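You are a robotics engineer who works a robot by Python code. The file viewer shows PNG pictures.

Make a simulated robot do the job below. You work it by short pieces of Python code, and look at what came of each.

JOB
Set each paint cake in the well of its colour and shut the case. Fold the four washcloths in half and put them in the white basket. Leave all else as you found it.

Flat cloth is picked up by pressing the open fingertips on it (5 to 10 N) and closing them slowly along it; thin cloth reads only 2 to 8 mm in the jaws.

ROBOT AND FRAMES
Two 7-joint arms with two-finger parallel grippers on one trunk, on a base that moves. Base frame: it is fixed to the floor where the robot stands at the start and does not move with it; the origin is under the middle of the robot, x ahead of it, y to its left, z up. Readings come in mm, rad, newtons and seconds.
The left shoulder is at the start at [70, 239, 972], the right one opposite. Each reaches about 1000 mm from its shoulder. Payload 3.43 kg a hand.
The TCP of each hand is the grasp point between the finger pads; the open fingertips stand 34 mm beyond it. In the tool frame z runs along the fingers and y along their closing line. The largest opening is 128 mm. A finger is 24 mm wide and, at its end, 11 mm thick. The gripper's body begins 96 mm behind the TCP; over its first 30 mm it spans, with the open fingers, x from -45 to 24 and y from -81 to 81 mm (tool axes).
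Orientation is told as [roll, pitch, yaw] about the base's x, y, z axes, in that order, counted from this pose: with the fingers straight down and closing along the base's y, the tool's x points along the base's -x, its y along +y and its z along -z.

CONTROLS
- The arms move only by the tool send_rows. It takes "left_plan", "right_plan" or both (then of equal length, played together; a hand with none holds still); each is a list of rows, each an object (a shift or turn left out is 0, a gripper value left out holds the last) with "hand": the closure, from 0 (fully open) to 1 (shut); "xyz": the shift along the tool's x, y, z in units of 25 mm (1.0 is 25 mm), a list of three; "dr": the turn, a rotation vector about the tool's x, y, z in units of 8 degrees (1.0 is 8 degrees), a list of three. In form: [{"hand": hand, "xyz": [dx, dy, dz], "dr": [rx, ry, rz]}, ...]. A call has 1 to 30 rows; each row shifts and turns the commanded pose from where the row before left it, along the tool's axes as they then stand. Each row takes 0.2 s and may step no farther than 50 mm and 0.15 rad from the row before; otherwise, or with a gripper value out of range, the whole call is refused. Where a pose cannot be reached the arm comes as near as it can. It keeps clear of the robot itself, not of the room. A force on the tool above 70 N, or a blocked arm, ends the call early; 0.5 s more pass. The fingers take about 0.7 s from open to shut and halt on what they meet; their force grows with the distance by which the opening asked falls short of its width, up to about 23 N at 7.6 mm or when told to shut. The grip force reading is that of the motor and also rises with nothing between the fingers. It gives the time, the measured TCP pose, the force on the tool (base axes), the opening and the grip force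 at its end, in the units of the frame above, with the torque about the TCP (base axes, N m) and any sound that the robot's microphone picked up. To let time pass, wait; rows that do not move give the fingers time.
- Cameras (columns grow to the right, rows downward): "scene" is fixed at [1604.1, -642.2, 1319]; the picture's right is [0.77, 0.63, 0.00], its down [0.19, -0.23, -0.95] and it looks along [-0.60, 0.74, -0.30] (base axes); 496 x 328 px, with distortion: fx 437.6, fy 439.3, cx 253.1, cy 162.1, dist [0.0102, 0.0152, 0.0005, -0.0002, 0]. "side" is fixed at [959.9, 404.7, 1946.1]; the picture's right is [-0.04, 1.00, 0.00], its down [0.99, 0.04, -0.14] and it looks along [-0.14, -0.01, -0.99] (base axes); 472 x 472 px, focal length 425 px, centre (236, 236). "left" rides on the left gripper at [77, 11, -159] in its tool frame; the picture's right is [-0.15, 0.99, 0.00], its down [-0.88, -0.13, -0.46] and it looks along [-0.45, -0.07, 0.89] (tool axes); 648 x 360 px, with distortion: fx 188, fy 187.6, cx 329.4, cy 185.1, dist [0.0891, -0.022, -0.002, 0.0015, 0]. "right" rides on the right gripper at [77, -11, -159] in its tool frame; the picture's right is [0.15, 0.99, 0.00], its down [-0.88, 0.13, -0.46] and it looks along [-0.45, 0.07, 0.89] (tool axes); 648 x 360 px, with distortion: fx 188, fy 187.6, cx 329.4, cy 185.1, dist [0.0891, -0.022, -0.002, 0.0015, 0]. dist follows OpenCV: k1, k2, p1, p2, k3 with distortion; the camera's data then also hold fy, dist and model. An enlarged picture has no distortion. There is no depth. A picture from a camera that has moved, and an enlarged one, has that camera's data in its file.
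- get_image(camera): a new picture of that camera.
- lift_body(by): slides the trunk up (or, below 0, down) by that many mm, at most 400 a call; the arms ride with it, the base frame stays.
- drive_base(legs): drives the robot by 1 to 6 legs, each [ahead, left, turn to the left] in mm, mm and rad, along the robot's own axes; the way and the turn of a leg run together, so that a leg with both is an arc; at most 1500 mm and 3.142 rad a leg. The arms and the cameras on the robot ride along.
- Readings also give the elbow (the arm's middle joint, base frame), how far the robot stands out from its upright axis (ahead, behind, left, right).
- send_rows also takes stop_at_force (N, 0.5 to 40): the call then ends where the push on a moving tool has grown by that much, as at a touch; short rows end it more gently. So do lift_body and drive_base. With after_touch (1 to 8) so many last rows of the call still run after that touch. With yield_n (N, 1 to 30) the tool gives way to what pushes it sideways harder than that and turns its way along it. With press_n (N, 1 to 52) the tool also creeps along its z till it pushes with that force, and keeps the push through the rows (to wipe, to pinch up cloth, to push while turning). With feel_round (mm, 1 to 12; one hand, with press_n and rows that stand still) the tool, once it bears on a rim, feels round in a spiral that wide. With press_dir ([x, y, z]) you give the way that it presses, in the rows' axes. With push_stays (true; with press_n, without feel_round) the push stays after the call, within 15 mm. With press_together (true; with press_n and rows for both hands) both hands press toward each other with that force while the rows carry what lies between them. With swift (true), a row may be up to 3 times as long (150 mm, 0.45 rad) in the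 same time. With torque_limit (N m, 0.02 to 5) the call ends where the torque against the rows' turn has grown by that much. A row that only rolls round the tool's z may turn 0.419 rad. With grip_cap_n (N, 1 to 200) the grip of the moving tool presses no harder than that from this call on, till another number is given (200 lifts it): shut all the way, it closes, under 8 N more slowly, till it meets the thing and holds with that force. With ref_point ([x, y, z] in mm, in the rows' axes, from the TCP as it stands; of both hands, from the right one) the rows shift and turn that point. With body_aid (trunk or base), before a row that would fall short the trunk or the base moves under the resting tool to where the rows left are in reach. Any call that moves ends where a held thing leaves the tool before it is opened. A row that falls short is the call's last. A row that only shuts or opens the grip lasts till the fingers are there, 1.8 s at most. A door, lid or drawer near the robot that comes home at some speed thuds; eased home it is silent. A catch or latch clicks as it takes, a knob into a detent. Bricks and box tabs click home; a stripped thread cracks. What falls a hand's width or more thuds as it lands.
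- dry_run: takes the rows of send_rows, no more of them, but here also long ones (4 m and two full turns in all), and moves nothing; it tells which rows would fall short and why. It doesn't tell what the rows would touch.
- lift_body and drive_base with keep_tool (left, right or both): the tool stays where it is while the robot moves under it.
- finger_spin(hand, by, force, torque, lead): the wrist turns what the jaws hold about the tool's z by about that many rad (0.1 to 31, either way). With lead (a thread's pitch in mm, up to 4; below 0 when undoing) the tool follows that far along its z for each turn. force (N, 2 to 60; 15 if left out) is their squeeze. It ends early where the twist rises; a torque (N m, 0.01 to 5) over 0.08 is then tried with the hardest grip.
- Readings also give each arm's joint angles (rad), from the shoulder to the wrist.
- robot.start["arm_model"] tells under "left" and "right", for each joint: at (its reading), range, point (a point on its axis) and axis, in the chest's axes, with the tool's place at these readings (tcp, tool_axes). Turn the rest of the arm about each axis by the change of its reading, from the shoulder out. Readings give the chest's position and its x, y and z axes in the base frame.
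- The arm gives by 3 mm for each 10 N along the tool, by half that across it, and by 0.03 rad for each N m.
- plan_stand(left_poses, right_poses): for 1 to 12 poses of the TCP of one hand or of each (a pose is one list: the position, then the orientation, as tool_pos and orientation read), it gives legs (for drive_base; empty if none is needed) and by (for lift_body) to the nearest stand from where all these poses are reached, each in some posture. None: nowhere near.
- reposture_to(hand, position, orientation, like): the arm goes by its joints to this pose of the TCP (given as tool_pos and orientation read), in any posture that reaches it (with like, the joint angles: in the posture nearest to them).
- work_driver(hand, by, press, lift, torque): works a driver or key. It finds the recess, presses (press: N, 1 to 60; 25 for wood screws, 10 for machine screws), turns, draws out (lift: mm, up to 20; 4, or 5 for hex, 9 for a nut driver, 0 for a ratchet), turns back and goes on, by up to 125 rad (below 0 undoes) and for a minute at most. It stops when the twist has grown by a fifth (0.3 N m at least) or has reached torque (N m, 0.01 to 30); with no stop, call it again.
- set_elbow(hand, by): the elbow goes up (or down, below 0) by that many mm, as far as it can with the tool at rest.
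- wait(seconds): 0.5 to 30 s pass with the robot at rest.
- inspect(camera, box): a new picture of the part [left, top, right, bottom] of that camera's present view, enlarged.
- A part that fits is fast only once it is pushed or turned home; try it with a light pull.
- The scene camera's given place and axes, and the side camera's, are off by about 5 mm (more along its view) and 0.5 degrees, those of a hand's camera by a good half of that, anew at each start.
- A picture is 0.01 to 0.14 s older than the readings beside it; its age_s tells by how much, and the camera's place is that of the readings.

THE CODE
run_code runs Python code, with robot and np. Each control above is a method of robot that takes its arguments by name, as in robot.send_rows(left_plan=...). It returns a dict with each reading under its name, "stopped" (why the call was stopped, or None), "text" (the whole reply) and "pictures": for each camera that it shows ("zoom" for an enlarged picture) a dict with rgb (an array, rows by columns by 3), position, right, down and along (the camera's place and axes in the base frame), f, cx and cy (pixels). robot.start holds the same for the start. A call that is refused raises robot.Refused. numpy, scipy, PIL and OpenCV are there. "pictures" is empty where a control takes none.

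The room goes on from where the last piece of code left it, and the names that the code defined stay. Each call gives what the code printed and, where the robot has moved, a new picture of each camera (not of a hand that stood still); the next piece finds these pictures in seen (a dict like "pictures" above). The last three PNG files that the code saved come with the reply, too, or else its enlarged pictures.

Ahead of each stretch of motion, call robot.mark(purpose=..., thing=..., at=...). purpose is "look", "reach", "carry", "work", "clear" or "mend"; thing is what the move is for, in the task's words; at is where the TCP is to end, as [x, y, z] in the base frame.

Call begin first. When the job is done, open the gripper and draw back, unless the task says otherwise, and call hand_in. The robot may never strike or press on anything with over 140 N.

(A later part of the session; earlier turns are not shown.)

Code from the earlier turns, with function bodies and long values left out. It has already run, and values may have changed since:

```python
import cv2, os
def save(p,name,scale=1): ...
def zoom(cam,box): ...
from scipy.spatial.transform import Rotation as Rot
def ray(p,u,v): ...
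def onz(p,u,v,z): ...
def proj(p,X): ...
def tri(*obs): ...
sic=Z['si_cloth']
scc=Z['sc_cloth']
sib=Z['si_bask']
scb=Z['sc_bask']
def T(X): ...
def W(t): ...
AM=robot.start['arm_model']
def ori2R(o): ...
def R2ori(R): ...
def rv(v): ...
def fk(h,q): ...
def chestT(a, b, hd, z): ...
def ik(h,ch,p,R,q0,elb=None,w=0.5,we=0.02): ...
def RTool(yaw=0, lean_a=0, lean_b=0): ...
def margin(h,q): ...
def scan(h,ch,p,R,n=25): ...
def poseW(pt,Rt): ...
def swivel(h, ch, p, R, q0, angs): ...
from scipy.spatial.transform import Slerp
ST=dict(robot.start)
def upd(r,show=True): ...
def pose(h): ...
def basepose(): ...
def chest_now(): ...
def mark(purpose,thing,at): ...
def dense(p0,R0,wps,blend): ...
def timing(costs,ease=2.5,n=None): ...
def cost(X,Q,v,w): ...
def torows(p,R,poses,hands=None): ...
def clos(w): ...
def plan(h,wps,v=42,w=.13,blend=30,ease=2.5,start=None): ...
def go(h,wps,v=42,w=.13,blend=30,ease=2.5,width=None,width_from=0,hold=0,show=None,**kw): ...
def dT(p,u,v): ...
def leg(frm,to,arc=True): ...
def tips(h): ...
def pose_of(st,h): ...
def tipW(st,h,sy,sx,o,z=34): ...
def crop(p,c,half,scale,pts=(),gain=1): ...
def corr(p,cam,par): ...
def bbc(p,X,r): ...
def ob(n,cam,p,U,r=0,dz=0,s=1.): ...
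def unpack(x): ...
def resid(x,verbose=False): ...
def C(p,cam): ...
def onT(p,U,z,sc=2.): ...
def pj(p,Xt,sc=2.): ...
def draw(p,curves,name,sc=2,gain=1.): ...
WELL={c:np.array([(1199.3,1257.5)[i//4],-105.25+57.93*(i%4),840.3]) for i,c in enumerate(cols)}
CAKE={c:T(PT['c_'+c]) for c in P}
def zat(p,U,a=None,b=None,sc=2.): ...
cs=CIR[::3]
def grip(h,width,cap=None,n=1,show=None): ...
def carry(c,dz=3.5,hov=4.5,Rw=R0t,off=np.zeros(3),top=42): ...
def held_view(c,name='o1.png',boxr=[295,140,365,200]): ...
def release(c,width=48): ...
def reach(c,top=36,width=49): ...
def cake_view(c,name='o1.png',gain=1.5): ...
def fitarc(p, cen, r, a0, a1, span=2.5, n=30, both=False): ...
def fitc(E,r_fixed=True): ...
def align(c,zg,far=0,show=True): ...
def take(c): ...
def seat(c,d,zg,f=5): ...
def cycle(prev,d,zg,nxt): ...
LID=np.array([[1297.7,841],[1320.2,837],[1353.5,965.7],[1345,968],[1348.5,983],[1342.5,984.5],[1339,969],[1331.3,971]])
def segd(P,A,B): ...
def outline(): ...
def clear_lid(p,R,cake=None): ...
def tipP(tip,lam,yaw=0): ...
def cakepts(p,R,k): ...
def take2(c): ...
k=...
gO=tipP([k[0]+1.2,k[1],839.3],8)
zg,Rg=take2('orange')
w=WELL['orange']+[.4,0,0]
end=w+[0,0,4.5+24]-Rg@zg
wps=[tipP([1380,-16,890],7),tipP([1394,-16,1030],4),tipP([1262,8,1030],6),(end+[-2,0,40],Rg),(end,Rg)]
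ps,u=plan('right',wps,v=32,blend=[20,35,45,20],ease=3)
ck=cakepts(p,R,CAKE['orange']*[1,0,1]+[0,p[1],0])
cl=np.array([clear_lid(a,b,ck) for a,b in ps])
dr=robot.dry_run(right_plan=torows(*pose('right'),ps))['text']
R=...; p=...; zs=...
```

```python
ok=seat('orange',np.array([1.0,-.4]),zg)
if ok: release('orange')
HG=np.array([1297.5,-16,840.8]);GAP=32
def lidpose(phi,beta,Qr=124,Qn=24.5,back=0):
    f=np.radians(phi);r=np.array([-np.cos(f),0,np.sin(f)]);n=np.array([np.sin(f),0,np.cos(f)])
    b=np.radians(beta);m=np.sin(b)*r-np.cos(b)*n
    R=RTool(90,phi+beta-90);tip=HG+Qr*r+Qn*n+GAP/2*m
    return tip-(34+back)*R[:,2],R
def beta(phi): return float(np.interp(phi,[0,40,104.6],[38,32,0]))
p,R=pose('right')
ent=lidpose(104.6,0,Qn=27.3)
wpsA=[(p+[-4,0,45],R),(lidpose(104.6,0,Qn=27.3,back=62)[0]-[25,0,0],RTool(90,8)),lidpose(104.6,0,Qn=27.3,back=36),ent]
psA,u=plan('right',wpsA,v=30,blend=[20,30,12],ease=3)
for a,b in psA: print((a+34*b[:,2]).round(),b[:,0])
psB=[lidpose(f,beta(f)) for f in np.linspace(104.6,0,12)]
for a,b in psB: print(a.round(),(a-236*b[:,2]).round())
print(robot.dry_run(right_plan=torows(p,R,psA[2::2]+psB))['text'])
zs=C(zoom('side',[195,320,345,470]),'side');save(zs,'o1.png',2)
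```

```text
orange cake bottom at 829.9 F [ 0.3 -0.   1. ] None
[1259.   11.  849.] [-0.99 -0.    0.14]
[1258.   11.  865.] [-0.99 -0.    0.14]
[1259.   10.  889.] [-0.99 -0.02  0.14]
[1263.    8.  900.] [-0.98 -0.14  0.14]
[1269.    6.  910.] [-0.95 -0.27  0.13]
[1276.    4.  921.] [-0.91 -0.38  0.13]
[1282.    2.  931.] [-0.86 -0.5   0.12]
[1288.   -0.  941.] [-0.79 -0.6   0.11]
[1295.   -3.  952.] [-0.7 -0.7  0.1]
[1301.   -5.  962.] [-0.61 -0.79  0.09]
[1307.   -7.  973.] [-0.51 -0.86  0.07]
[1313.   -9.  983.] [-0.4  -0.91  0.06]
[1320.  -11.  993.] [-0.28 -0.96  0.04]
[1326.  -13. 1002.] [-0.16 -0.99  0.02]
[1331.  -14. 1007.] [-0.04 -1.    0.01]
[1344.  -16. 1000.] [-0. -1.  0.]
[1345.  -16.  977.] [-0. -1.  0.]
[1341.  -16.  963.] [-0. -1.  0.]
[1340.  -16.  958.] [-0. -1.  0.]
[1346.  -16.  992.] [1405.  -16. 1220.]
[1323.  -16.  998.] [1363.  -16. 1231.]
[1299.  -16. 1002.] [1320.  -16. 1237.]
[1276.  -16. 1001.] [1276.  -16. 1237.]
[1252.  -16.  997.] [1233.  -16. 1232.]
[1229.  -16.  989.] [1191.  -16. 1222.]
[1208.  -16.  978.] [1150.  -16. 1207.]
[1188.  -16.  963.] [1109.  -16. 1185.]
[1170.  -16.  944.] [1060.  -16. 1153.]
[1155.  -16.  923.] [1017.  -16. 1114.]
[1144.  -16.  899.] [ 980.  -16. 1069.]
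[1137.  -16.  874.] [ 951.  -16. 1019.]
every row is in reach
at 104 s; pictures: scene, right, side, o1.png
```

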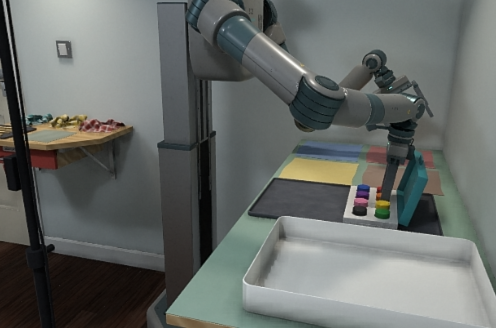

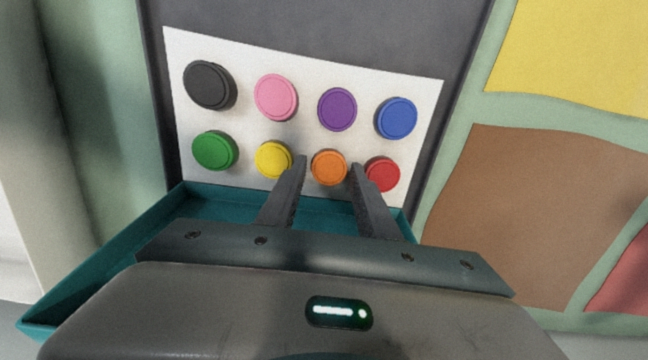

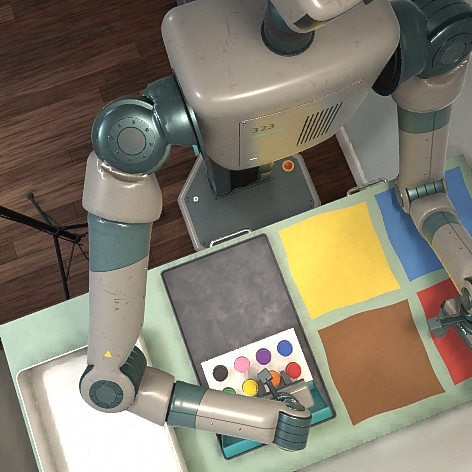

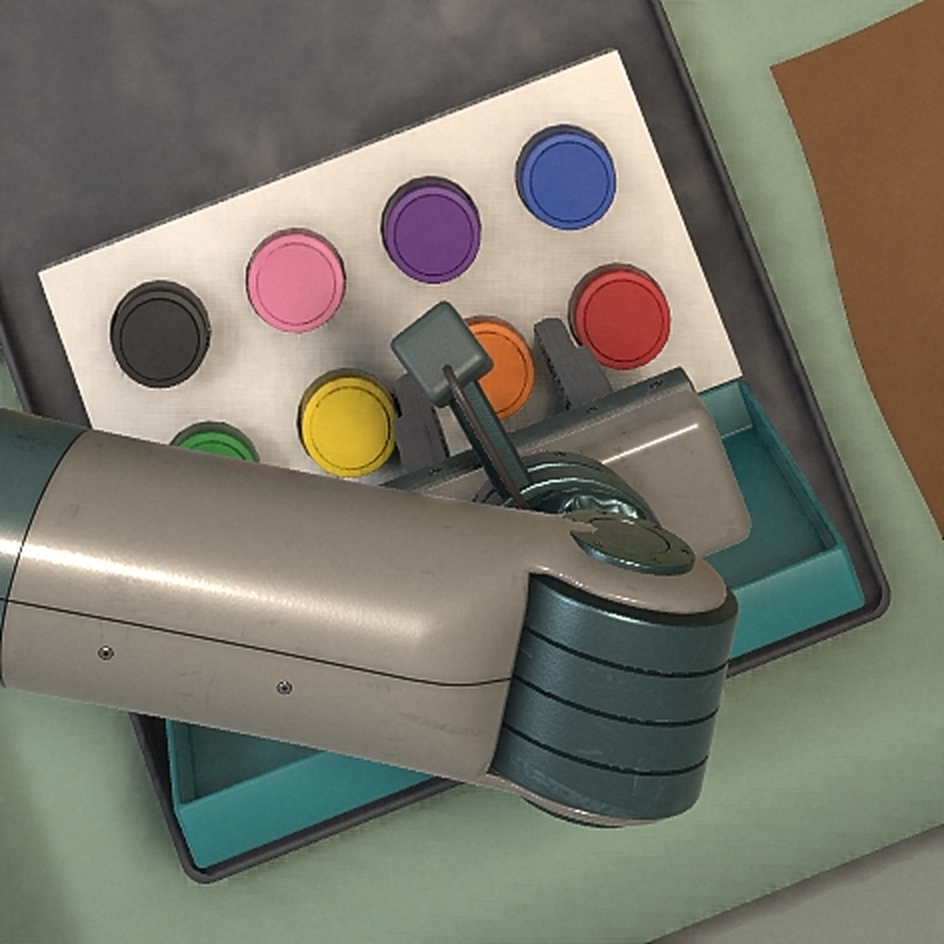

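```python
def handpts(w):
    pts=[]
    def box(x,y,z,n=7):
        g=np.stack(np.meshgrid(np.linspace(*x,n),np.linspace(*y,n),np.linspace(*z,2*n)),-1).reshape(-1,3);pts.append(g)
    for s in(-1,1):
        box((-12,12),(s*w/2,s*(w/2+11)),(0,34),4);box((-12,12),(s*w/2,s*(w/2+17)),(-96,0),5)
    box((-24,24),(-68,68),(-135,-96));box((-45,-24),(-16,16),(-135,-96),4);box((-45,45),(-45,45),(-280,-135));box((60,98),(-30,8),(-190,-145),4)
    return np.vstack(pts)
from matplotlib.path import Path as MP
def clear3(p,R,w):
    X=handpts(w)@R.T+p;X=X[(X[:,1]>-150)&(X[:,1]<112)][:,[0,2]]
    if MP(LID).contains_points(X).any(): return -1
    return round(float(min(segd(X,LID[i],LID[(i+1)%len(LID)]).min() for i in range(len(LID)))),1)
ent=lidpose(104.6,0,Qn=27.3)
wpsA=[(p+[-6,0,45],R),tipP([1272,-8,1012],8,62),lidpose(104.6,0,Qn=27.3,back=58),ent]
psA,u=plan('right',wpsA,v=30,blend=[20,35,22],ease=3)
print([clear3(a,b,48 if x<1.2 else 32) for (a,b),x in zip(psA,u)])
```

```text
Traceback (most recent call last):
  File "code43", line 10, in <module>
    from matplotlib.path import Path as MP
ModuleNotFoundError: No module named 'matplotlib'
at 104 s; pictures: none, as the robot has not moved
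```

```python
def clear3(p,R,w):
    X=handpts(w)@R.T+p;X=X[(X[:,1]>-150)&(X[:,1]<112)][:,[0,2]]
    D=np.min([segd(X,LID[i],LID[(i+1)%len(LID)]) for i in range(len(LID))],0)
    if any(cv2.pointPolygonTest(LID.astype(np.float32),(float(x[0]),float(x[1])),False)>0 for x in X[D<15]): return -1
    return round(float(D.min()),1)
ent=lidpose(104.6,0,Qn=27.3)
wpsA=[(p+[-6,0,45],R),tipP([1272,-8,1012],8,62),lidpose(104.6,0,Qn=27.3,back=58),ent]
psA,u=plan('right',wpsA,v=30,blend=[20,35,22],ease=3)
cl=[clear3(a,b,48 if x<1.2 else 32) for (a,b),x in zip(psA,u)];print(cl)
dr=robot.dry_run(right_plan=torows(p,R,psA))['text'];print(dr)
if min(cl)>3 and 'every row' in dr:
    mark('reach','lid of the case',ent[0])
    go('right',wpsA,v=30,blend=[20,35,22],ease=3,width=GAP,width_from=1.2,hold=1)
    save(zoom('scene',[370,120,460,230]),'o1.png',2)
```

```text
[9.5, 19.7, 36.5, 39.4, 39.1, 37.9, 37.1, 36.6, 36.5, 36.1, 36.2, 34.5, 26.4, 23.5, 27.1, 20.8, 9.4, 4.6, 4.6]
every row is in reach
t 108.0 stopped: None
  right [1348.2  -16.9  991.5] z [-0.25  0.   -0.97] x [-0.01 -1.   -0.  ] F [0.4 0.1 0.1] w 31.6 gf 0.0 elb [1138. -228. 1242.] q [ 1.27  0.48 -1.38  1.27  1.48 -1.72 -0.79]
  > right joints allow a turn about the tool's z of: [3.84, -2.094]
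at 108 s; pictures: scene, right, side, o1.png
```

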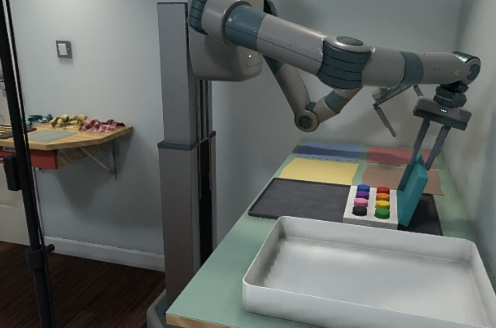

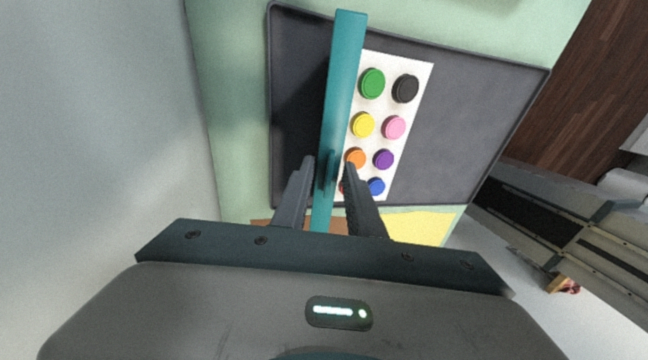

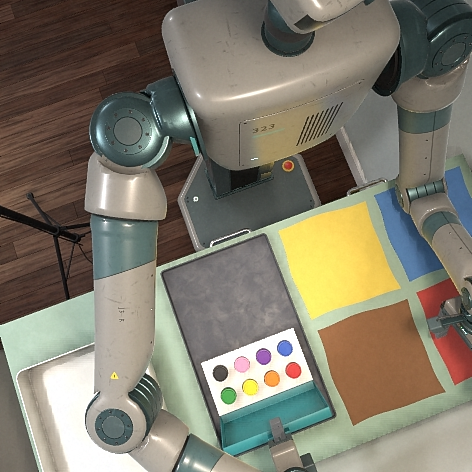

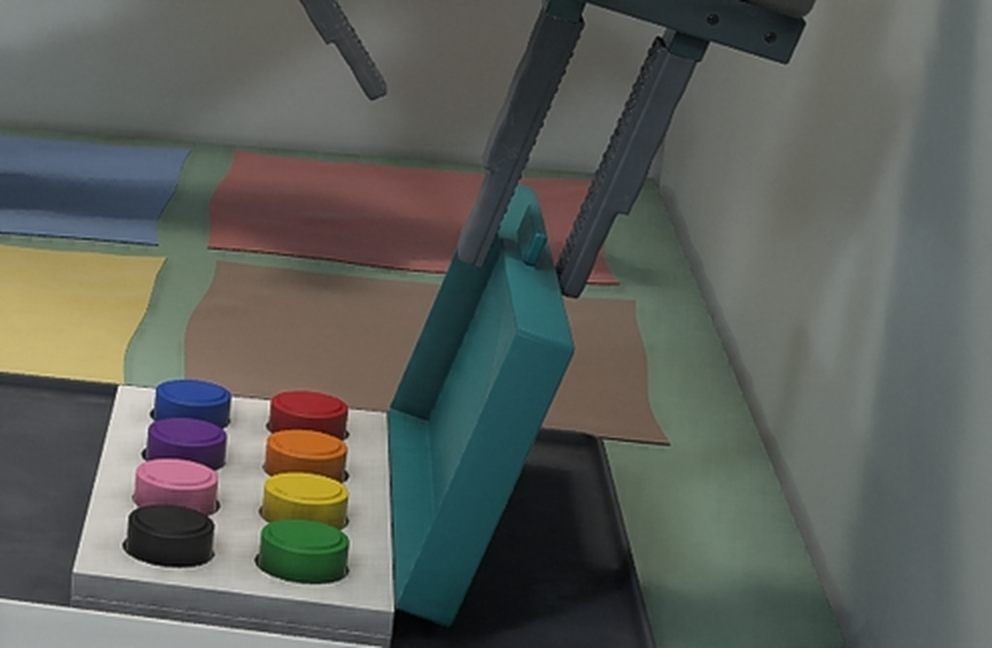

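```python
def arc(f0,f1,step=5.5,ease=2.5,**kw):
    n=int(np.ceil(abs(f1-f0)/step+ease-1));v=np.array([min(1,(i+.6)/ease,(n-i-.4)/ease) for i in range(n)])
    F=f0+(f1-f0)*np.cumsum(v)/v.sum();ps=[lidpose(f,beta(f)) for f in F]
    mark('work','lid of the case',ps[-1][0])
    return upd(robot.send_rows(right_plan=torows(*pose('right'),ps),**kw),'right')
arc(104.6,60)
zs=C(zoom('scene',[330,120,450,235]),'scene')
case=np.vstack([np.linspace([1160.6,-143,840.6],[1296.9,-143,840.6],20),np.linspace([1160.6,-143,840.6],[1160.5,107,840.3],20)])
draw(zs,[case],'o1.png');pass
```

```text
t 110.3 stopped: None
  right [1236.1  -16.2  991.8] z [ 0.14  0.   -0.99] x [ 0. -1.  0.] F [-0.  -0.1 -0.7] w 31.6 gf 0.1 elb [1067. -327. 1224.] q [ 1.16  0.75 -1.4   2.05  1.12 -1.57 -0.31]
  > right joints allow a turn about the tool's z of: [3.491, -2.793]
at 110 s; pictures: scene, right, side, o1.png
```

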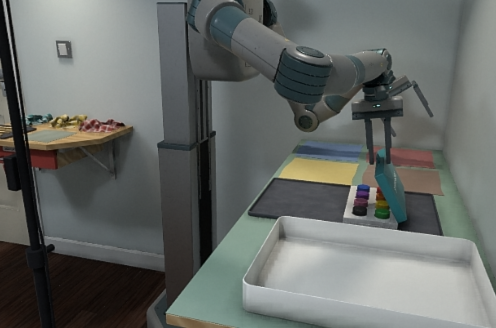

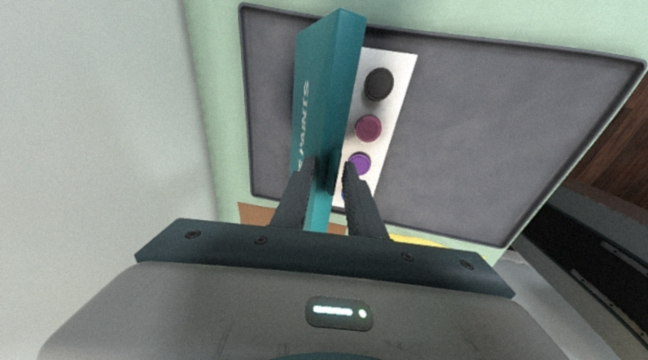

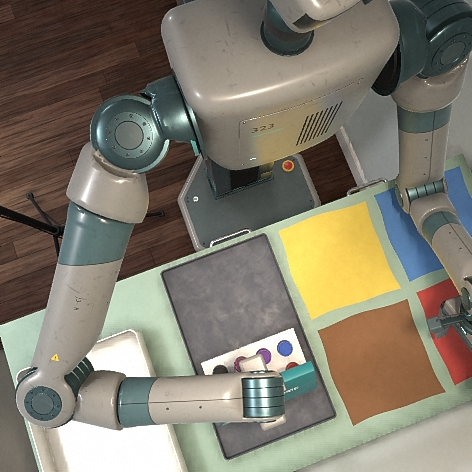

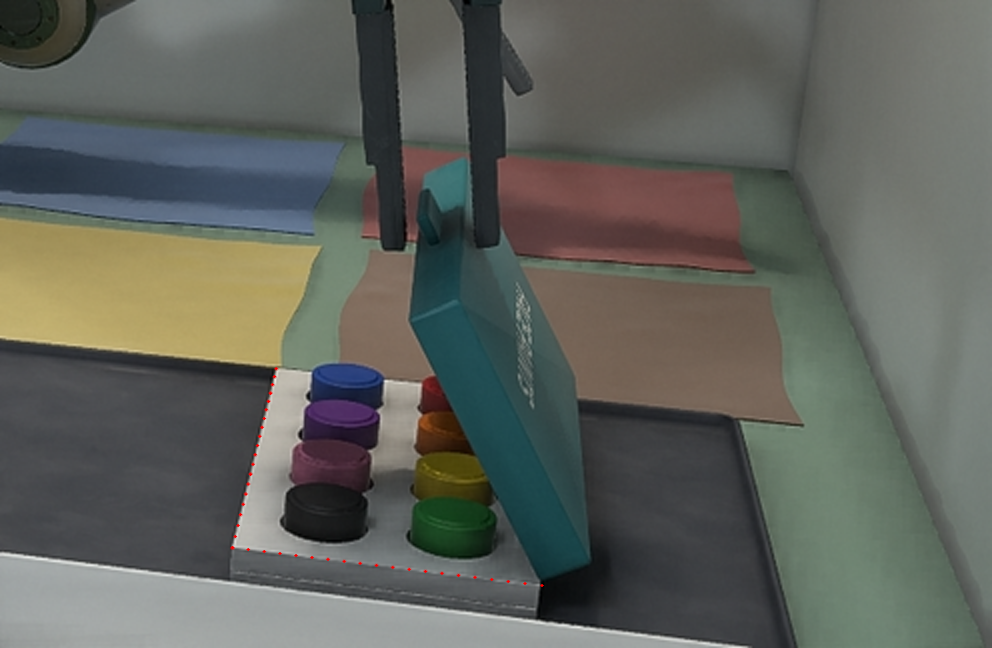

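```python
arc(60,6)
ps=[lidpose(f,38) for f in(4,2,0,-1.5,-3)]
mark('work','lid of the case',ps[-1][0])
upd(robot.send_rows(right_plan=torows(*pose('right'),ps),stop_at_force=10),'right')
zs=C(zoom('scene',[325,170,415,235]),'scene');draw(zs,[case],'o1.png',gain=1.3);pass
```

```text
t 113.7 stopped: None
  right [1140.5  -15.8  889.4] z [ 0.73 -0.   -0.68] x [-0. -1.  0.] F [-0.8 -1.3 -1.9] w 31.9 gf 0.6 elb [ 963. -349. 1110.] q [ 0.72  0.81 -1.72  2.35 -0.21 -1.55  0.1 ]
  > right joints allow a turn about the tool's z of: [4.538, -3.84]
t 115.3 stopped: stopped in row 5 (right hand): the force on the tool changed by as much as was asked; the commanded pose now lies on the row's line, as far along as the tool got
  right [1138.4  -16.4  875.6] z [ 0.8  0.  -0.6] x [ 0. -1. -0.] F [-1.1 -0.6 -5.2] w 32.5 gf 2.0 elb [ 947. -346. 1094.] q [ 0.65  0.81 -1.74  2.29 -0.4  -1.52  0.14]
  > right joints allow a turn about the tool's z of: [4.538, -3.84]
  > heard: click
  > stopped in row 5 (right hand): the force on the tool changed by as much as was asked; the commanded pose now lies on the row's line, as far along as the tool got
at 115 s; pictures: scene, right, side, o1.png
```

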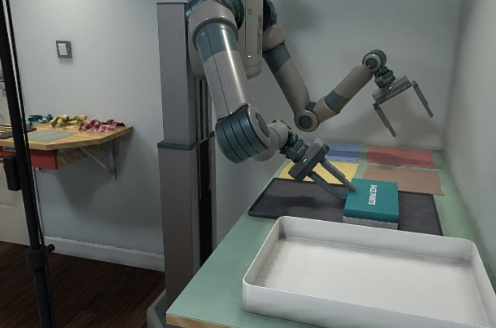

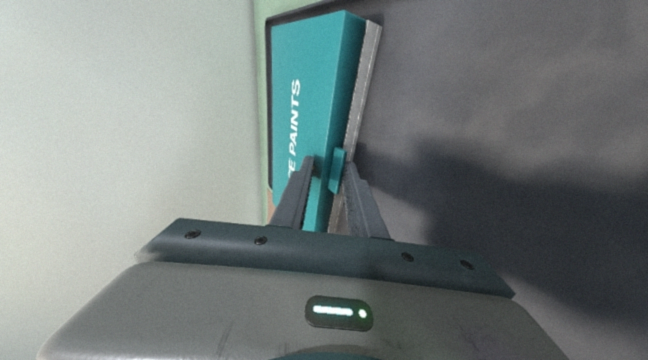

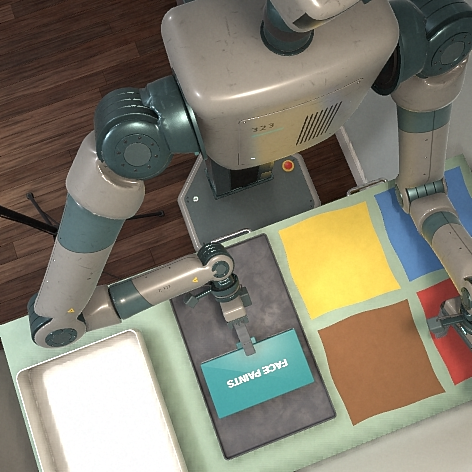

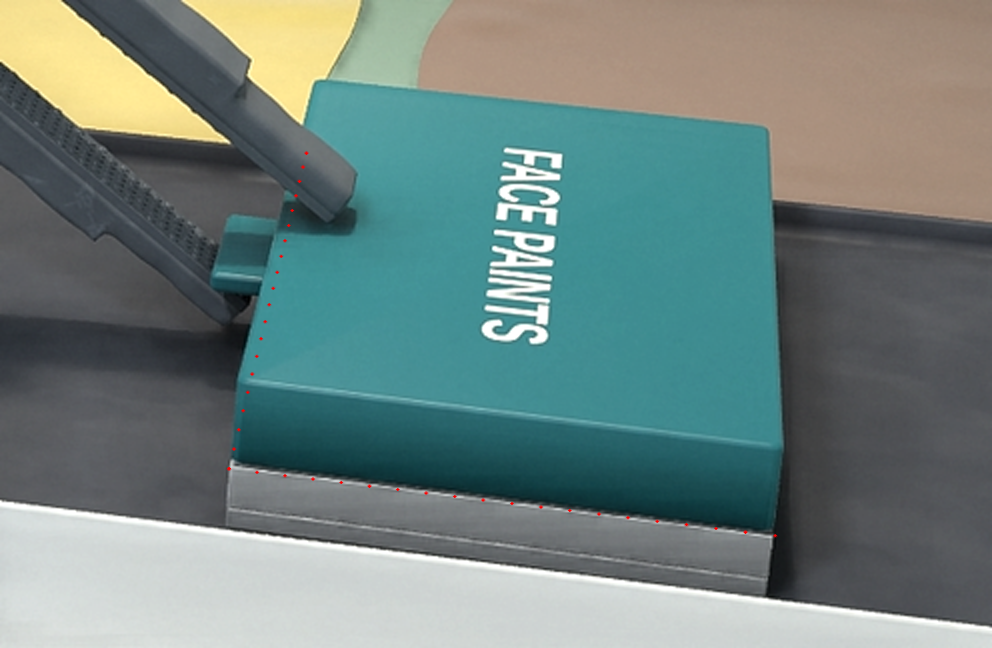

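```python
def jac(h,q):
    m=AM[h];R=np.eye(3);t=np.zeros(3);P=[];A=[]
    for i in range(7):
        p=np.array(m['point'][i]);a=np.array(m['axis'][i]);a=a/np.linalg.norm(a)
        P.append(R@p+t);A.append(R@a)
        Ri=rv(a*(q[i]-m['at'][i]));t=R@(p-Ri@p)+t;R=R@Ri
    x=R@np.array(m['tcp'])+t;Rt=R@np.array(m['tool_axes']).T
    J=np.array([np.concatenate([np.cross(a,x-p),a]) for a,p in zip(A,P)]).T
    return x,Rt,J,np.array(P)
def track(h,q,poses,chs,Wt=np.ones(7)):
    rg=np.array(AM[h]['range']);q=np.array(q,float);out=[]
    for k,(p,R) in enumerate(poses):
        cp,cR=chs[k] if isinstance(chs,list) else chs;pl=cR.T@(p-cp);Rl=cR.T@R
        for it in range(12):
            x,Rt,J,P=jac(h,q);e=np.concatenate([(pl-x)/300,Rot.from_matrix(Rl@Rt.T).as_rotvec()]);J[:3]/=300
            if np.linalg.norm(e)<1e-4: break
            w=Wt.copy()
            for _ in range(3):
                dq=w*(J.T@np.linalg.solve((J*w)@J.T+1e-5*np.eye(6),e))
                bad=((q+dq<rg[:,0]+.04)&(dq<0))|((q+dq>rg[:,1]-.04)&(dq>0))
                if not (bad&(w>1e-5)).any(): break
                w[bad]=1e-6
            q=np.clip(q+np.clip(dq,-.2,.2),rg[:,0]+.02,rg[:,1]-.02)
        out.append((q.copy(),P@cR.T+cp,np.linalg.norm(e)*300))
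    return out
o=track('right',[1.27,0.48,-1.38,1.27,1.48,-1.72,-0.79],[lidpose(f,beta(f)) for f in np.linspace(104.6,60,20)],chest_now());print(o[-1][0],o[-1][1][3],'was [1.16 0.75 -1.4 2.05 1.12 -1.57 -0.31]')
o=track('right',[1.16,0.75,-1.4,2.05,1.12,-1.57,-0.31],[lidpose(f,beta(f)) for f in np.linspace(60,6,20)],chest_now());print(o[-1][0],o[-1][1][3],'was [0.72 0.81 -1.72 2.35 -0.21 -1.55 0.1]')
# top view of the cloths
def ortho(p,a0,a1,b0,b1,z=820,s=1.):
    A,B=np.meshgrid(np.arange(a1,a0,-1/s),np.arange(b1,b0,-1/s),indexing='ij')
    uv=proj(p,W(np.stack([A,B,0*A+z],-1).reshape(-1,3))).reshape(*A.shape,2).astype(np.float32)
    return cv2.remap(np.asarray(p['rgb']),uv[...,0],uv[...,1],cv2.INTER_LINEAR),A,B
im,A,B=ortho(C(sic,'side'),880,1490,130,740)
im2,_,_=ortho(C(scc,'scene'),880,1490,130,740)
save(np.hstack([im,im2]),'o1.png')
```

```text
[ 1.17  0.74 -1.41  2.04  1.13 -1.56 -0.31] [1071.49 -327.24 1224.28] was [1.16 0.75 -1.4 2.05 1.12 -1.57 -0.31]
[ 0.72  0.81 -1.71  2.34 -0.2  -1.54  0.09] [ 963.79 -349.34 1107.82] was [0.72 0.81 -1.72 2.35 -0.21 -1.55 0.1]
at 115 s; pictures: o1.png
```

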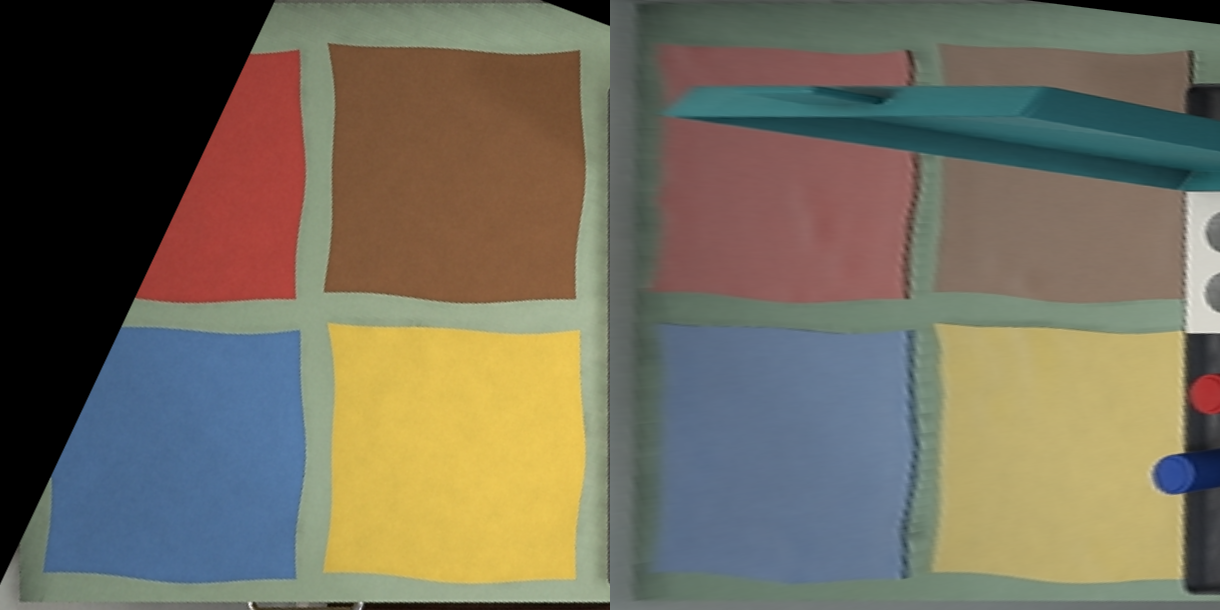

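```python
im,A,B=ortho(C(sic,'side'),880,1490,130,740)
imf=im.astype(float);green=(imf[...,1]>imf[...,0]+4)&(imf[...,1]>imf[...,2]+8);ok=(~green)&(imf.sum(2)>30)
for name,(a0,a1),bs in(('brown',(1175,1470),(200,380)),('yellow',(895,1178),(200,380)),('blue',(895,1178),(478,652)),('red',(1175,1470),(478,))):
    for b in bs:
        j=np.abs(B[0]-b)<=12;sel=(A[:,0]>a0)&(A[:,0]<a1);m=ok[sel][:,j];aa=A[sel][:,j]
        print(name,b,'mid',aa[m].mean().round(1),'len',m.sum(0).mean().round(1))
for name,a,(b0,b1) in(('brown',1317,(145,428)),('yellow',1037,(145,428)),('blue',1037,(428,715))):
    i=np.abs(A[:,0]-a)<=12;sel=(B[0]>b0)&(B[0]<b1);m=ok[i][:,sel];print(name,'b centre',B[i][:,sel][m].mean().round(1),m.sum(1).mean().round(1))
sibC,scbC=C(sib,'side'),C(scb,'scene')
for n,(a,b) in {'FL':((381,327),(630,277)),'FR':((270,512),(83,480))}.items(): print(n,T(tri((scbC,a[0]/2,a[1]/2),(sibC,b[0]/2,b[1]/2))[0]))
for U in[(350,365),(680,400),(840,900),(110,620),(195,920)]: print('rim',onT(sibC,U,883))
print('back rim',onT(scbC,(945,450),883),onT(scbC,(985,560),883))
print('floor R edge',onT(sibC,(170,620),823),onT(sibC,(255,900),823))
print('floor L edge',zat(scbC,(640,424),b=-272))
```

```text
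brown 200 mid 1313.5 len 248.7
brown 380 mid 1321.1 len 249.4
yellow 200 mid 1033.7 len 249.6
yellow 380 mid 1041.1 len 249.7
blue 478 mid 1033.8 len 248.6
blue 652 mid 1006.3 len 179.8
red 478 mid 1314.3 len 251.3
brown b centre 281.8 256.4
yellow b centre 281.9 257.1
blue b centre 556.6 246.0
FL [1025.52 -267.77  878.2 ]
FR [1023.05 -564.06  879.86]
rim [1016.19 -416.78  883.  ]
rim [1092.83 -262.41  883.  ]
rim [1349.69 -265.48  883.  ]
rim [1093.8  -568.95  883.  ]
rim [1245.95 -569.6   883.  ]
back rim [1440.44 -360.31  883.  ] [1439.27 -493.35  883.  ]
floor R edge [1108.01 -570.78  823.  ] [1259.02 -569.2   823.  ]
floor L edge [1240.83 -272.    824.6 ]
at 115 s; pictures: none, as the robot has not moved
```

```python
print(ST['time_s'],basepose(),pose('right')[0],pose('left')[0],chest_now()[0])
SEP=176.;ZT=819.3
CL={'brown':(np.array([1320.8,370.]),np.array([1313.5,194.])),'yellow':(np.array([1040.8,370.]),np.array([1033.6,194.])),
    'blue':(np.array([1040.8,650.]),np.array([1033.7,474.])),'red':(np.array([1320.8,650.]),np.array([1313.8,474.]))}
def pair(c,psi,lean,sep=SEP):
    # c: middle of the two fingertips; psi: turn of the fold line; lean>0: wrists toward the robot's side
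    Rz=rv([0,0,np.radians(psi)]);R=Rz@RTool(90,-lean);u=Rz@np.array([0,1.,0]);c=np.array(c,float)
    return {'left':(c+u*sep/2-34*R[:,2],R),'right':(c-u*sep/2-34*R[:,2],R)}
def pickpair(name,z,lean=0):
    l,r=CL[name];d=l-r;psi=np.degrees(np.arctan2(-d[0],d[1]));c=(l+r)/2
    return pair([c[0],c[1],z],psi,lean,np.linalg.norm(d))
def interp(h,a,b,n=12):
    S=Slerp([0,1],Rot.from_matrix([a[1],b[1]]));return [(a[0]+(b[0]-a[0])*t,S(t).as_matrix()) for t in np.linspace(0,1,n+1)[1:]]
def ride(p,c0,c1):
    Rr=c1[1]@c0[1].T;return {h:(c1[0]+Rr@(p[h][0]-c0[0]),Rr@p[h][1]) for h in p}
def simseq(q,cur,ch,seq,verbose=True):
    q=dict(q);worst=9;emax=0;wall=0
    for name,item in seq:
        if name=='base':
            c1=chestT(*item);cur=ride(cur,ch,c1);ch=c1
            if verbose: print('base',item,'hands',cur['left'][0].round(),cur['right'][0].round())
            continue
        for h in('left','right'):
            o=track(h,q[h],interp(h,cur[h],item[h]),ch);q[h]=o[-1][0]
            m=min(margin(h,x[0]) for x in o);e=max(x[2] for x in o);eb=max(x[1][3][1] for x in o)
            worst=min(worst,m);emax=max(emax,e);wall=max(wall,eb)
            if verbose: print(' ',name,h,q[h],'elb',o[-1][1][3].round(),'m',round(m,2),'err',round(e,1))
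        cur=item
    return q,cur,ch,worst,emax,wall
def qnow(): return {h:np.array(ST[h+'_joint angles']) for h in('left','right')}
def curnow(): return {h:pose(h) for h in('left','right')}
cur=curnow()
back={'left':cur['left'],'right':(cur['right'][0]-45*cur['right'][1][:,2],cur['right'][1])}
pre=[('back',back),('hover',pickpair('brown',ZT+40)),('pick',pickpair('brown',ZT)),('lift',pair([1290,270,1000],-15,30))]
simseq(qnow(),cur,chest_now(),pre)
for stand in[(700,175,-58),(730,150,-55),(730,150,-62)]:
    print(stand)
    simseq(qnow(),cur,chest_now(),pre+[('base',stand+(1350,)),('over',pair([1180,-545,950],-90,35)),('laid',pair([1180,-450,830],-90,30))],False)
    q1,c1,ch1,*_=simseq(qnow(),cur,chest_now(),pre,False)
    simseq(q1,c1,ch1,[('base',stand+(1350,)),('over',pair([1180,-545,950],-90,35)),('laid',pair([1180,-450,830],-90,30))])
```

```text
115.3 (np.float64(696.3941240074842), np.float64(181.28950341332194), np.float64(-0.17660481536112252)) [1138.42  -16.44  875.6 ] [1324.72  411.51 1006.9 ] [ 694.76  181.54 1351.3 ]
  back left [ 0.39  0.19 -0.18  2.07  0.15 -1.82  1.83] elb [954. 493. 974.] m 0.19 err 0.0
  back right [ 0.62  0.82 -1.77  2.41 -0.44 -1.63  0.11] elb [ 938. -351. 1090.] m 0.1 err 0.0
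  hover left [ 0.62  0.25 -0.48  1.52  0.5  -1.96  2.02] elb [1030.  509. 1027.] m 0.04 err 0.0
  hover right [ 1.05  0.15 -1.33  1.32  1.03 -1.58 -0.43] elb [1135.  -93. 1144.] m 0.12 err 0.0
  pick left [ 0.59  0.24 -0.49  1.45  0.48 -1.87  2.  ] elb [1020.  507. 1018.] m 0.05 err 0.0
  pick right [ 1.01  0.13 -1.35  1.24  1.   -1.51 -0.47] elb [1126.  -85. 1128.] m 0.44 err 0.0
  lift left [ 0.52  0.38 -0.43  2.13  0.49 -1.87  1.98] elb [ 990.  565. 1017.] m 0.11 err 0.0
  lift right [ 1.12  0.19 -1.41  1.97  0.66 -1.96  0.22] elb [1146. -112. 1170.] m 0.05 err 0.0
(700, 175, -58)
base (700, 175, -58, 1350) hands [1173. -239. 1030.] [1005. -291. 1030.]
  over left [ 1.04  0.08 -0.51  0.74  0.66 -1.11  1.25] elb [1158.  -70. 1159.] m 0.19 err 0.0
  over right [ 1.2   0.04 -1.39  1.02  0.56 -1.5  -0.01] elb [ 759. -343. 1202.] m 0.08 err 0.0
  laid left [ 0.79  0.2  -0.53  0.96  0.64 -1.12  1.28] elb [1166.    7. 1075.] m 0.5 err 0.0
  laid right [ 1.03 -0.02 -1.44  1.03  0.51 -1.45  0.12] elb [ 762. -301. 1134.] m 0.38 err 0.0
(730, 150, -55)
base (730, 150, -55, 1350) hands [1224. -238. 1030.] [1059. -300. 1030.]
  over left [ 0.97  0.06 -0.56  0.92  0.63 -1.18  1.35] elb [1183.  -65. 1131.] m 0.19 err 0.0
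  over right [ 1.16  0.2  -1.38  1.3   0.55 -1.62  0.09] elb [ 754. -396. 1188.] m 0.08 err 0.0
  laid left [ 0.74  0.17 -0.58  1.1   0.61 -1.17  1.36] elb [1186.   13. 1056.] m 0.47 err 0.0
  laid right [ 0.99  0.13 -1.44  1.29  0.49 -1.57  0.22] elb [ 760. -352. 1119.] m 0.39 err 0.0
(730, 150, -62)
base (730, 150, -62, 1350) hands [1173. -296. 1030.] [1001. -336. 1030.]
  over left [ 0.88  0.21 -0.49  1.11  0.62 -1.25  1.41] elb [1201.  -65. 1105.] m 0.19 err 0.0
  over right [ 1.18  0.03 -1.41  1.15  0.55 -1.56  0.03] elb [ 756. -365. 1194.] m 0.08 err 0.0
  laid left [ 0.65  0.31 -0.49  1.24  0.61 -1.21  1.42] elb [1202.   16. 1040.] m 0.63 err 0.0
  laid right [ 1.01 -0.03 -1.48  1.15  0.49 -1.51  0.15] elb [ 760. -322. 1125.] m 0.37 err 0.0
at 115 s; pictures: none, as the robot has not moved
```

```python
def plan2(wps,v=40,w=.12,blend=30,ease=3,start=None):
    # wps: {hand: list of poses}, equal counts; one common timing
    st=start or curnow();D={h:dense(*st[h],wps[h],blend) for h in wps}
    c=np.max([cost(D[h][1],D[h][2],v,w) for h in wps],0);idx=timing(c,ease);idx[-1]=len(c)
    return {h:[(D[h][1][i],D[h][2][i].as_matrix()) for i in idx] for h in wps},D[list(wps)[0]][0][idx]
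def predict(ps,q=None,ch=None):
    q=q or qnow();ch=ch or chest_now();out={}
    for h in ps:
        o=track(h,q[h],ps[h],ch);E=np.array([x[1][3] for x in o]);Wr=np.array([x[1][5] for x in o]);out[h]=o[-1][0]
        print(' pred',h,o[-1][0],'elb end',E[-1].round(),'elb b range',E[:,1].min().round(),E[:,1].max().round(),'elb zmin',E[:,2].min().round(),'wrist bmax',Wr[:,1].max().round(),'m',round(min(margin(h,x[0]) for x in o),2),'err',round(max(x[2] for x in o),1))
    return out
def rows2(ps,u,widths=None,hold=0):
    out={}
    for h in ps:
        hands=None if widths is None or widths.get(h) is None else [clos(widths[h](x)) if widths[h](x) is not None else None for x in u]
        out[h+'_plan']=torows(*pose(h),ps[h],hands)+[{'xyz':[0,0,0]}]*hold
    return out
def run2(rows,check=True,**kw):
    n=len(next(iter(rows.values())));assert n<=30,n
    if check:
        dr=robot.dry_run(**rows)['text']
        if 'every row is in reach' not in dr: print('NOT RUN:',dr);return None
    return upd(robot.send_rows(**rows,**kw))
OPEN=56
cur=curnow();pk=pickpair('brown',ZT+7);hv=pickpair('brown',ZT+55,6)
pr,Rr=cur['right'];pl,Rl=cur['left']
def between(a,b,t): return interp(None,a,b,20)[int(round(t*20))-1]
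wps={'right':[(pr-42*Rr[:,2]+[0,0,-2],Rr),(np.array([1160,50,975.]),RTool(90,-30)),hv['right'],pk['right']],
     'left':[between(cur['left'],hv['left'],.1),between(cur['left'],hv['left'],.45),hv['left'],pk['left']]}
ps,u=plan2(wps,v=36,blend=[14,50,25]);print(len(u));predict(ps)
for (a,b),x in zip(ps['right'],u): print(round(x,2),(a+34*b[:,2]).round())
rows=rows2(ps,u,{'right':lambda x:38 if x<1.2 else OPEN,'left':lambda x:OPEN},hold=1)
print(robot.dry_run(**rows)['text'])
```

```text
15
 pred right [ 0.96  0.12 -1.26  1.26  0.93 -1.57 -0.5 ] elb end [1118.  -81. 1114.] elb b range -350.0 -81.0 elb zmin 1091.0 wrist bmax 195.0 m 0.06 err 0.0
 pred left [ 0.57  0.21 -0.43  1.47  0.42 -1.91  1.96] elb end [1017.  494. 1014.] elb b range 468.0 507.0 elb zmin 974.0 wrist bmax 411.0 m 0.04 err 0.0
0.17 [1160.  -16.  859.]
0.62 [1145.  -16.  870.]
1.14 [1139.   -7.  888.]
1.43 [1152.   12.  907.]
1.72 [1165.   31.  925.]
2.0 [1180.   51.  933.]
2.18 [1202.   76.  932.]
2.34 [1223.   98.  921.]
2.5 [1245.  121.  910.]
2.66 [1267.  144.  898.]
2.81 [1288.  167.  887.]
2.98 [1308.  188.  873.]
3.52 [1314.  194.  849.]
3.88 [1314.  194.  832.]
4.0 [1314.  194.  826.]
every row is in reach
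at 115 s; pictures: scene, side
```

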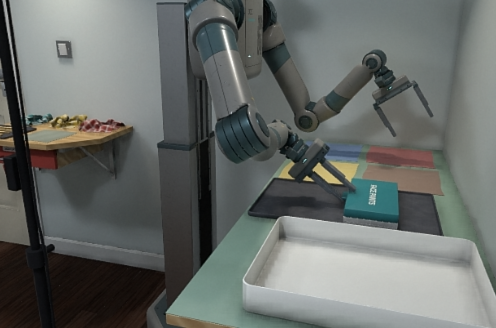

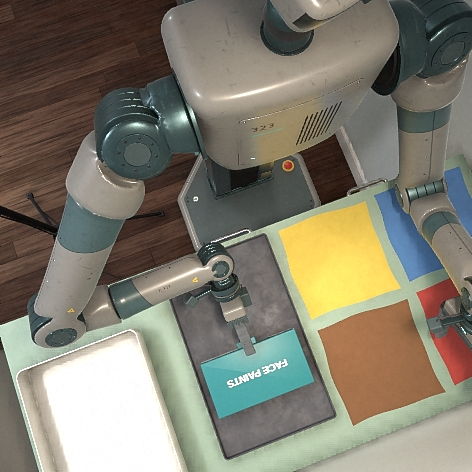

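```python
mark('reach','brown washcloth',pk['right'][0])
run2(rows,check=False)
def look(box_scene,name='o1.png',gain=1.3):
    z=C(zoom('scene',box_scene),'scene');draw(z,[],name,gain=gain);return z
zs=look([330,135,455,235])
```

```text
t 119.6 stopped: None
  left [1320.3  370.8  859.8] z [ 0. -0. -1.] x [-0.04 -1.    0.  ] F [-0.5  0.5  0.5] w 56.0 gf 0.0 elb [1004.  456.  999.] q [ 0.52  0.11 -0.28  1.49  0.24 -1.96  1.82]
  right [1313.   194.1  862.2] z [ 0.01 -0.   -1.  ] x [-0.04 -1.    0.  ] F [-0.2  0.1  0.3] w 56.3 gf 0.1 elb [1121.  -87. 1124.] q [ 0.99  0.14 -1.31  1.29  0.96 -1.56 -0.46]
  > left joints allow a turn about the tool's z of: [5.411, -1.571]
  > right joints allow a turn about the tool's z of: [4.014, -2.618]
at 120 s; pictures: scene, right, left, side, o1.png
```

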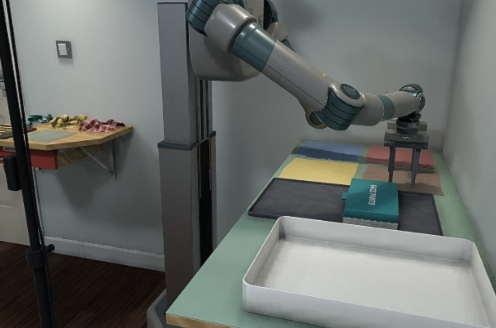

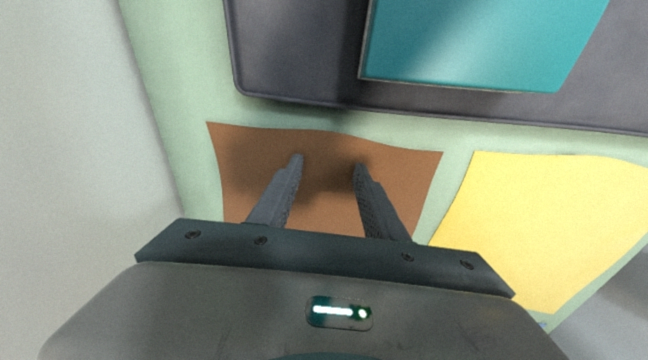

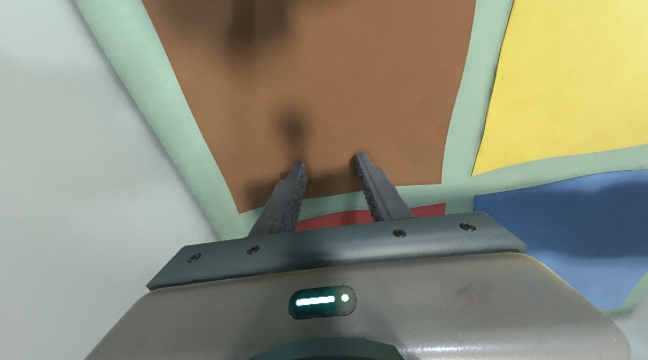

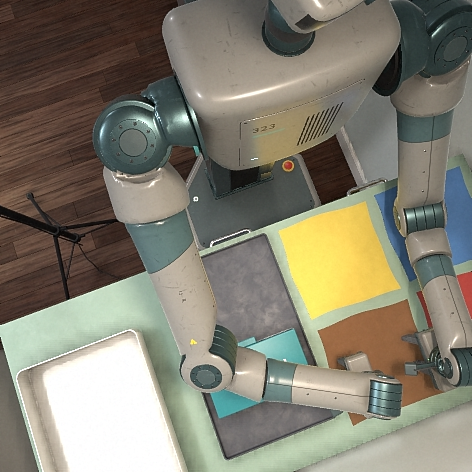

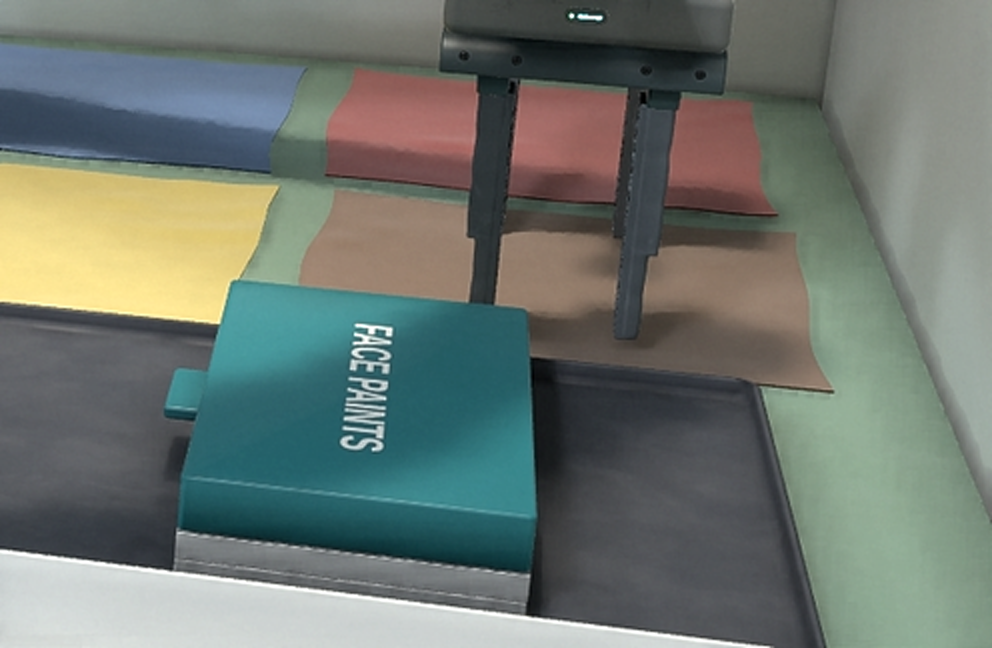

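```python
def pinch(name,f=7,npress=5,nclose=9):
    mark('work',name+' washcloth',pose('right')[0]-[0,0,7])
    rows=[{'hand':clos(OPEN)}]*npress+[{'hand':clos(OPEN*(1-(i+1)/nclose))} for i in range(nclose)]+[{'hand':1.0}]*2
    return upd(robot.send_rows(left_plan=rows,right_plan=rows,press_n=f,grip_cap_n=200))
pinch('brown')
zs=look([350,150,450,215])
```

```text
t 129.5 stopped: None
  left [1320.6  370.5  855.6] z [ 0.    0.01 -1.  ] x [-0.04 -1.   -0.01] F [-0.4  0.2  7.7] w 2.3 gf 21.6 elb [1004.  455.  999.] q [ 0.52  0.1  -0.28  1.47  0.24 -1.95  1.82]
  right [1313.3  194.3  854.8] z [ 0.01  0.   -1.  ] x [-0.04 -1.   -0.  ] F [-1.5 -0.7  7.6] w 6.7 gf 2.1 elb [1120.  -85. 1121.] q [ 0.98  0.13 -1.31  1.26  0.96 -1.54 -0.47]
  > left joints allow a turn about the tool's z of: [5.411, -1.571]
  > right joints allow a turn about the tool's z of: [4.014, -2.618]
at 130 s; pictures: scene, right, left, side, o1.png
```

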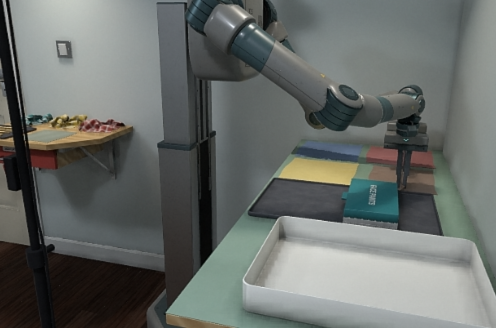

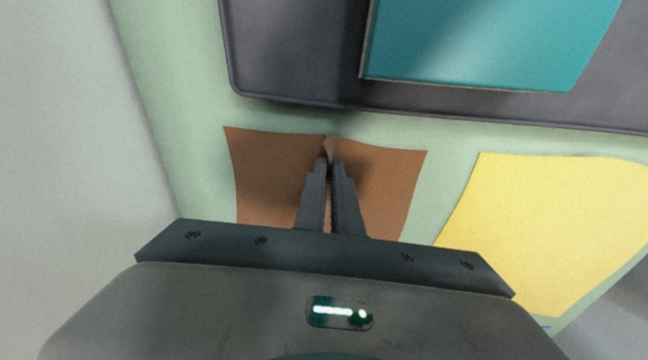

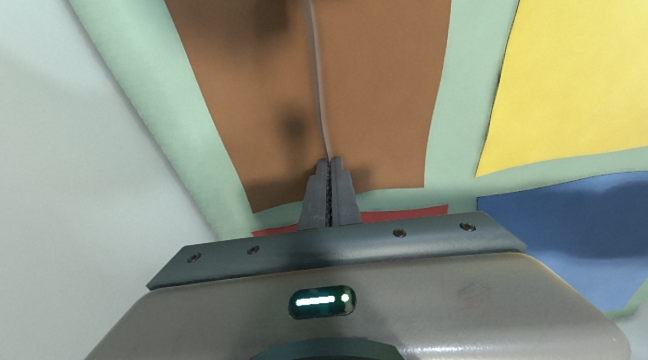

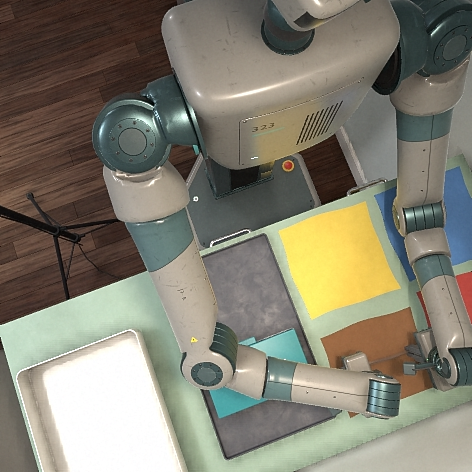

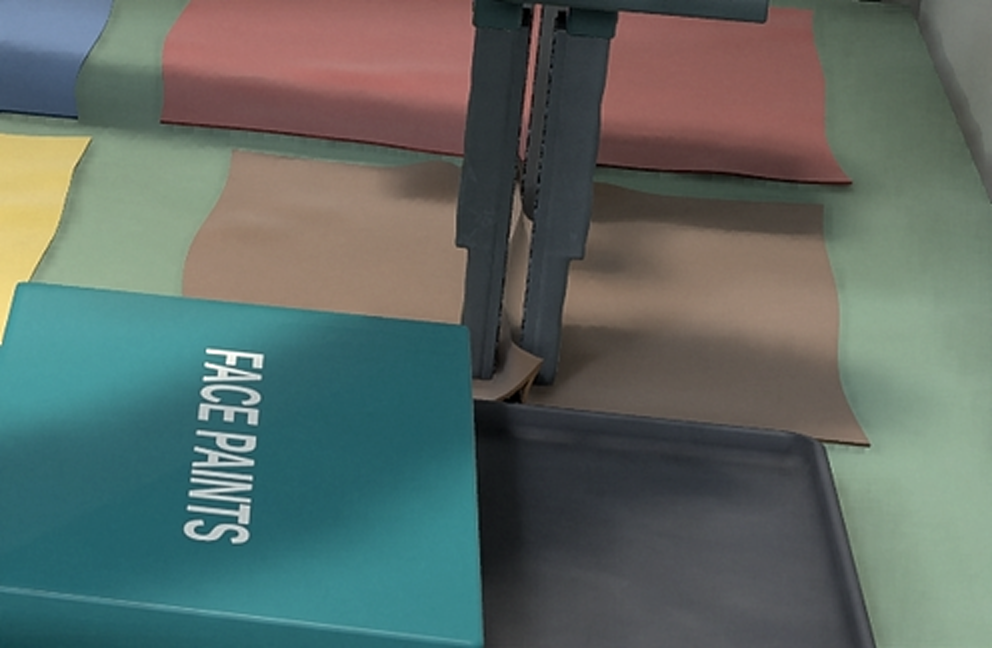

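```python
r=grip('right',0,n=2)
zr=zoom('right',[280,120,380,200]);zl=zoom('left',[280,120,380,200]);save(np.hstack([zr['rgb'],zl['rgb']]),'o1.png')
```

```text
t 130.0 stopped: None
  right [1313.3  194.3  854.8] z [ 0.01  0.   -1.  ] x [-0.04 -1.   -0.  ] F [-1.5 -0.5  7.8] w 6.7 gf 2.9 elb [1120.  -85. 1121.] q [ 0.98  0.13 -1.31  1.26  0.96 -1.54 -0.47]
  > right joints allow a turn about the tool's z of: [4.014, -2.618]
at 130 s; pictures: scene, side, o1.png
```

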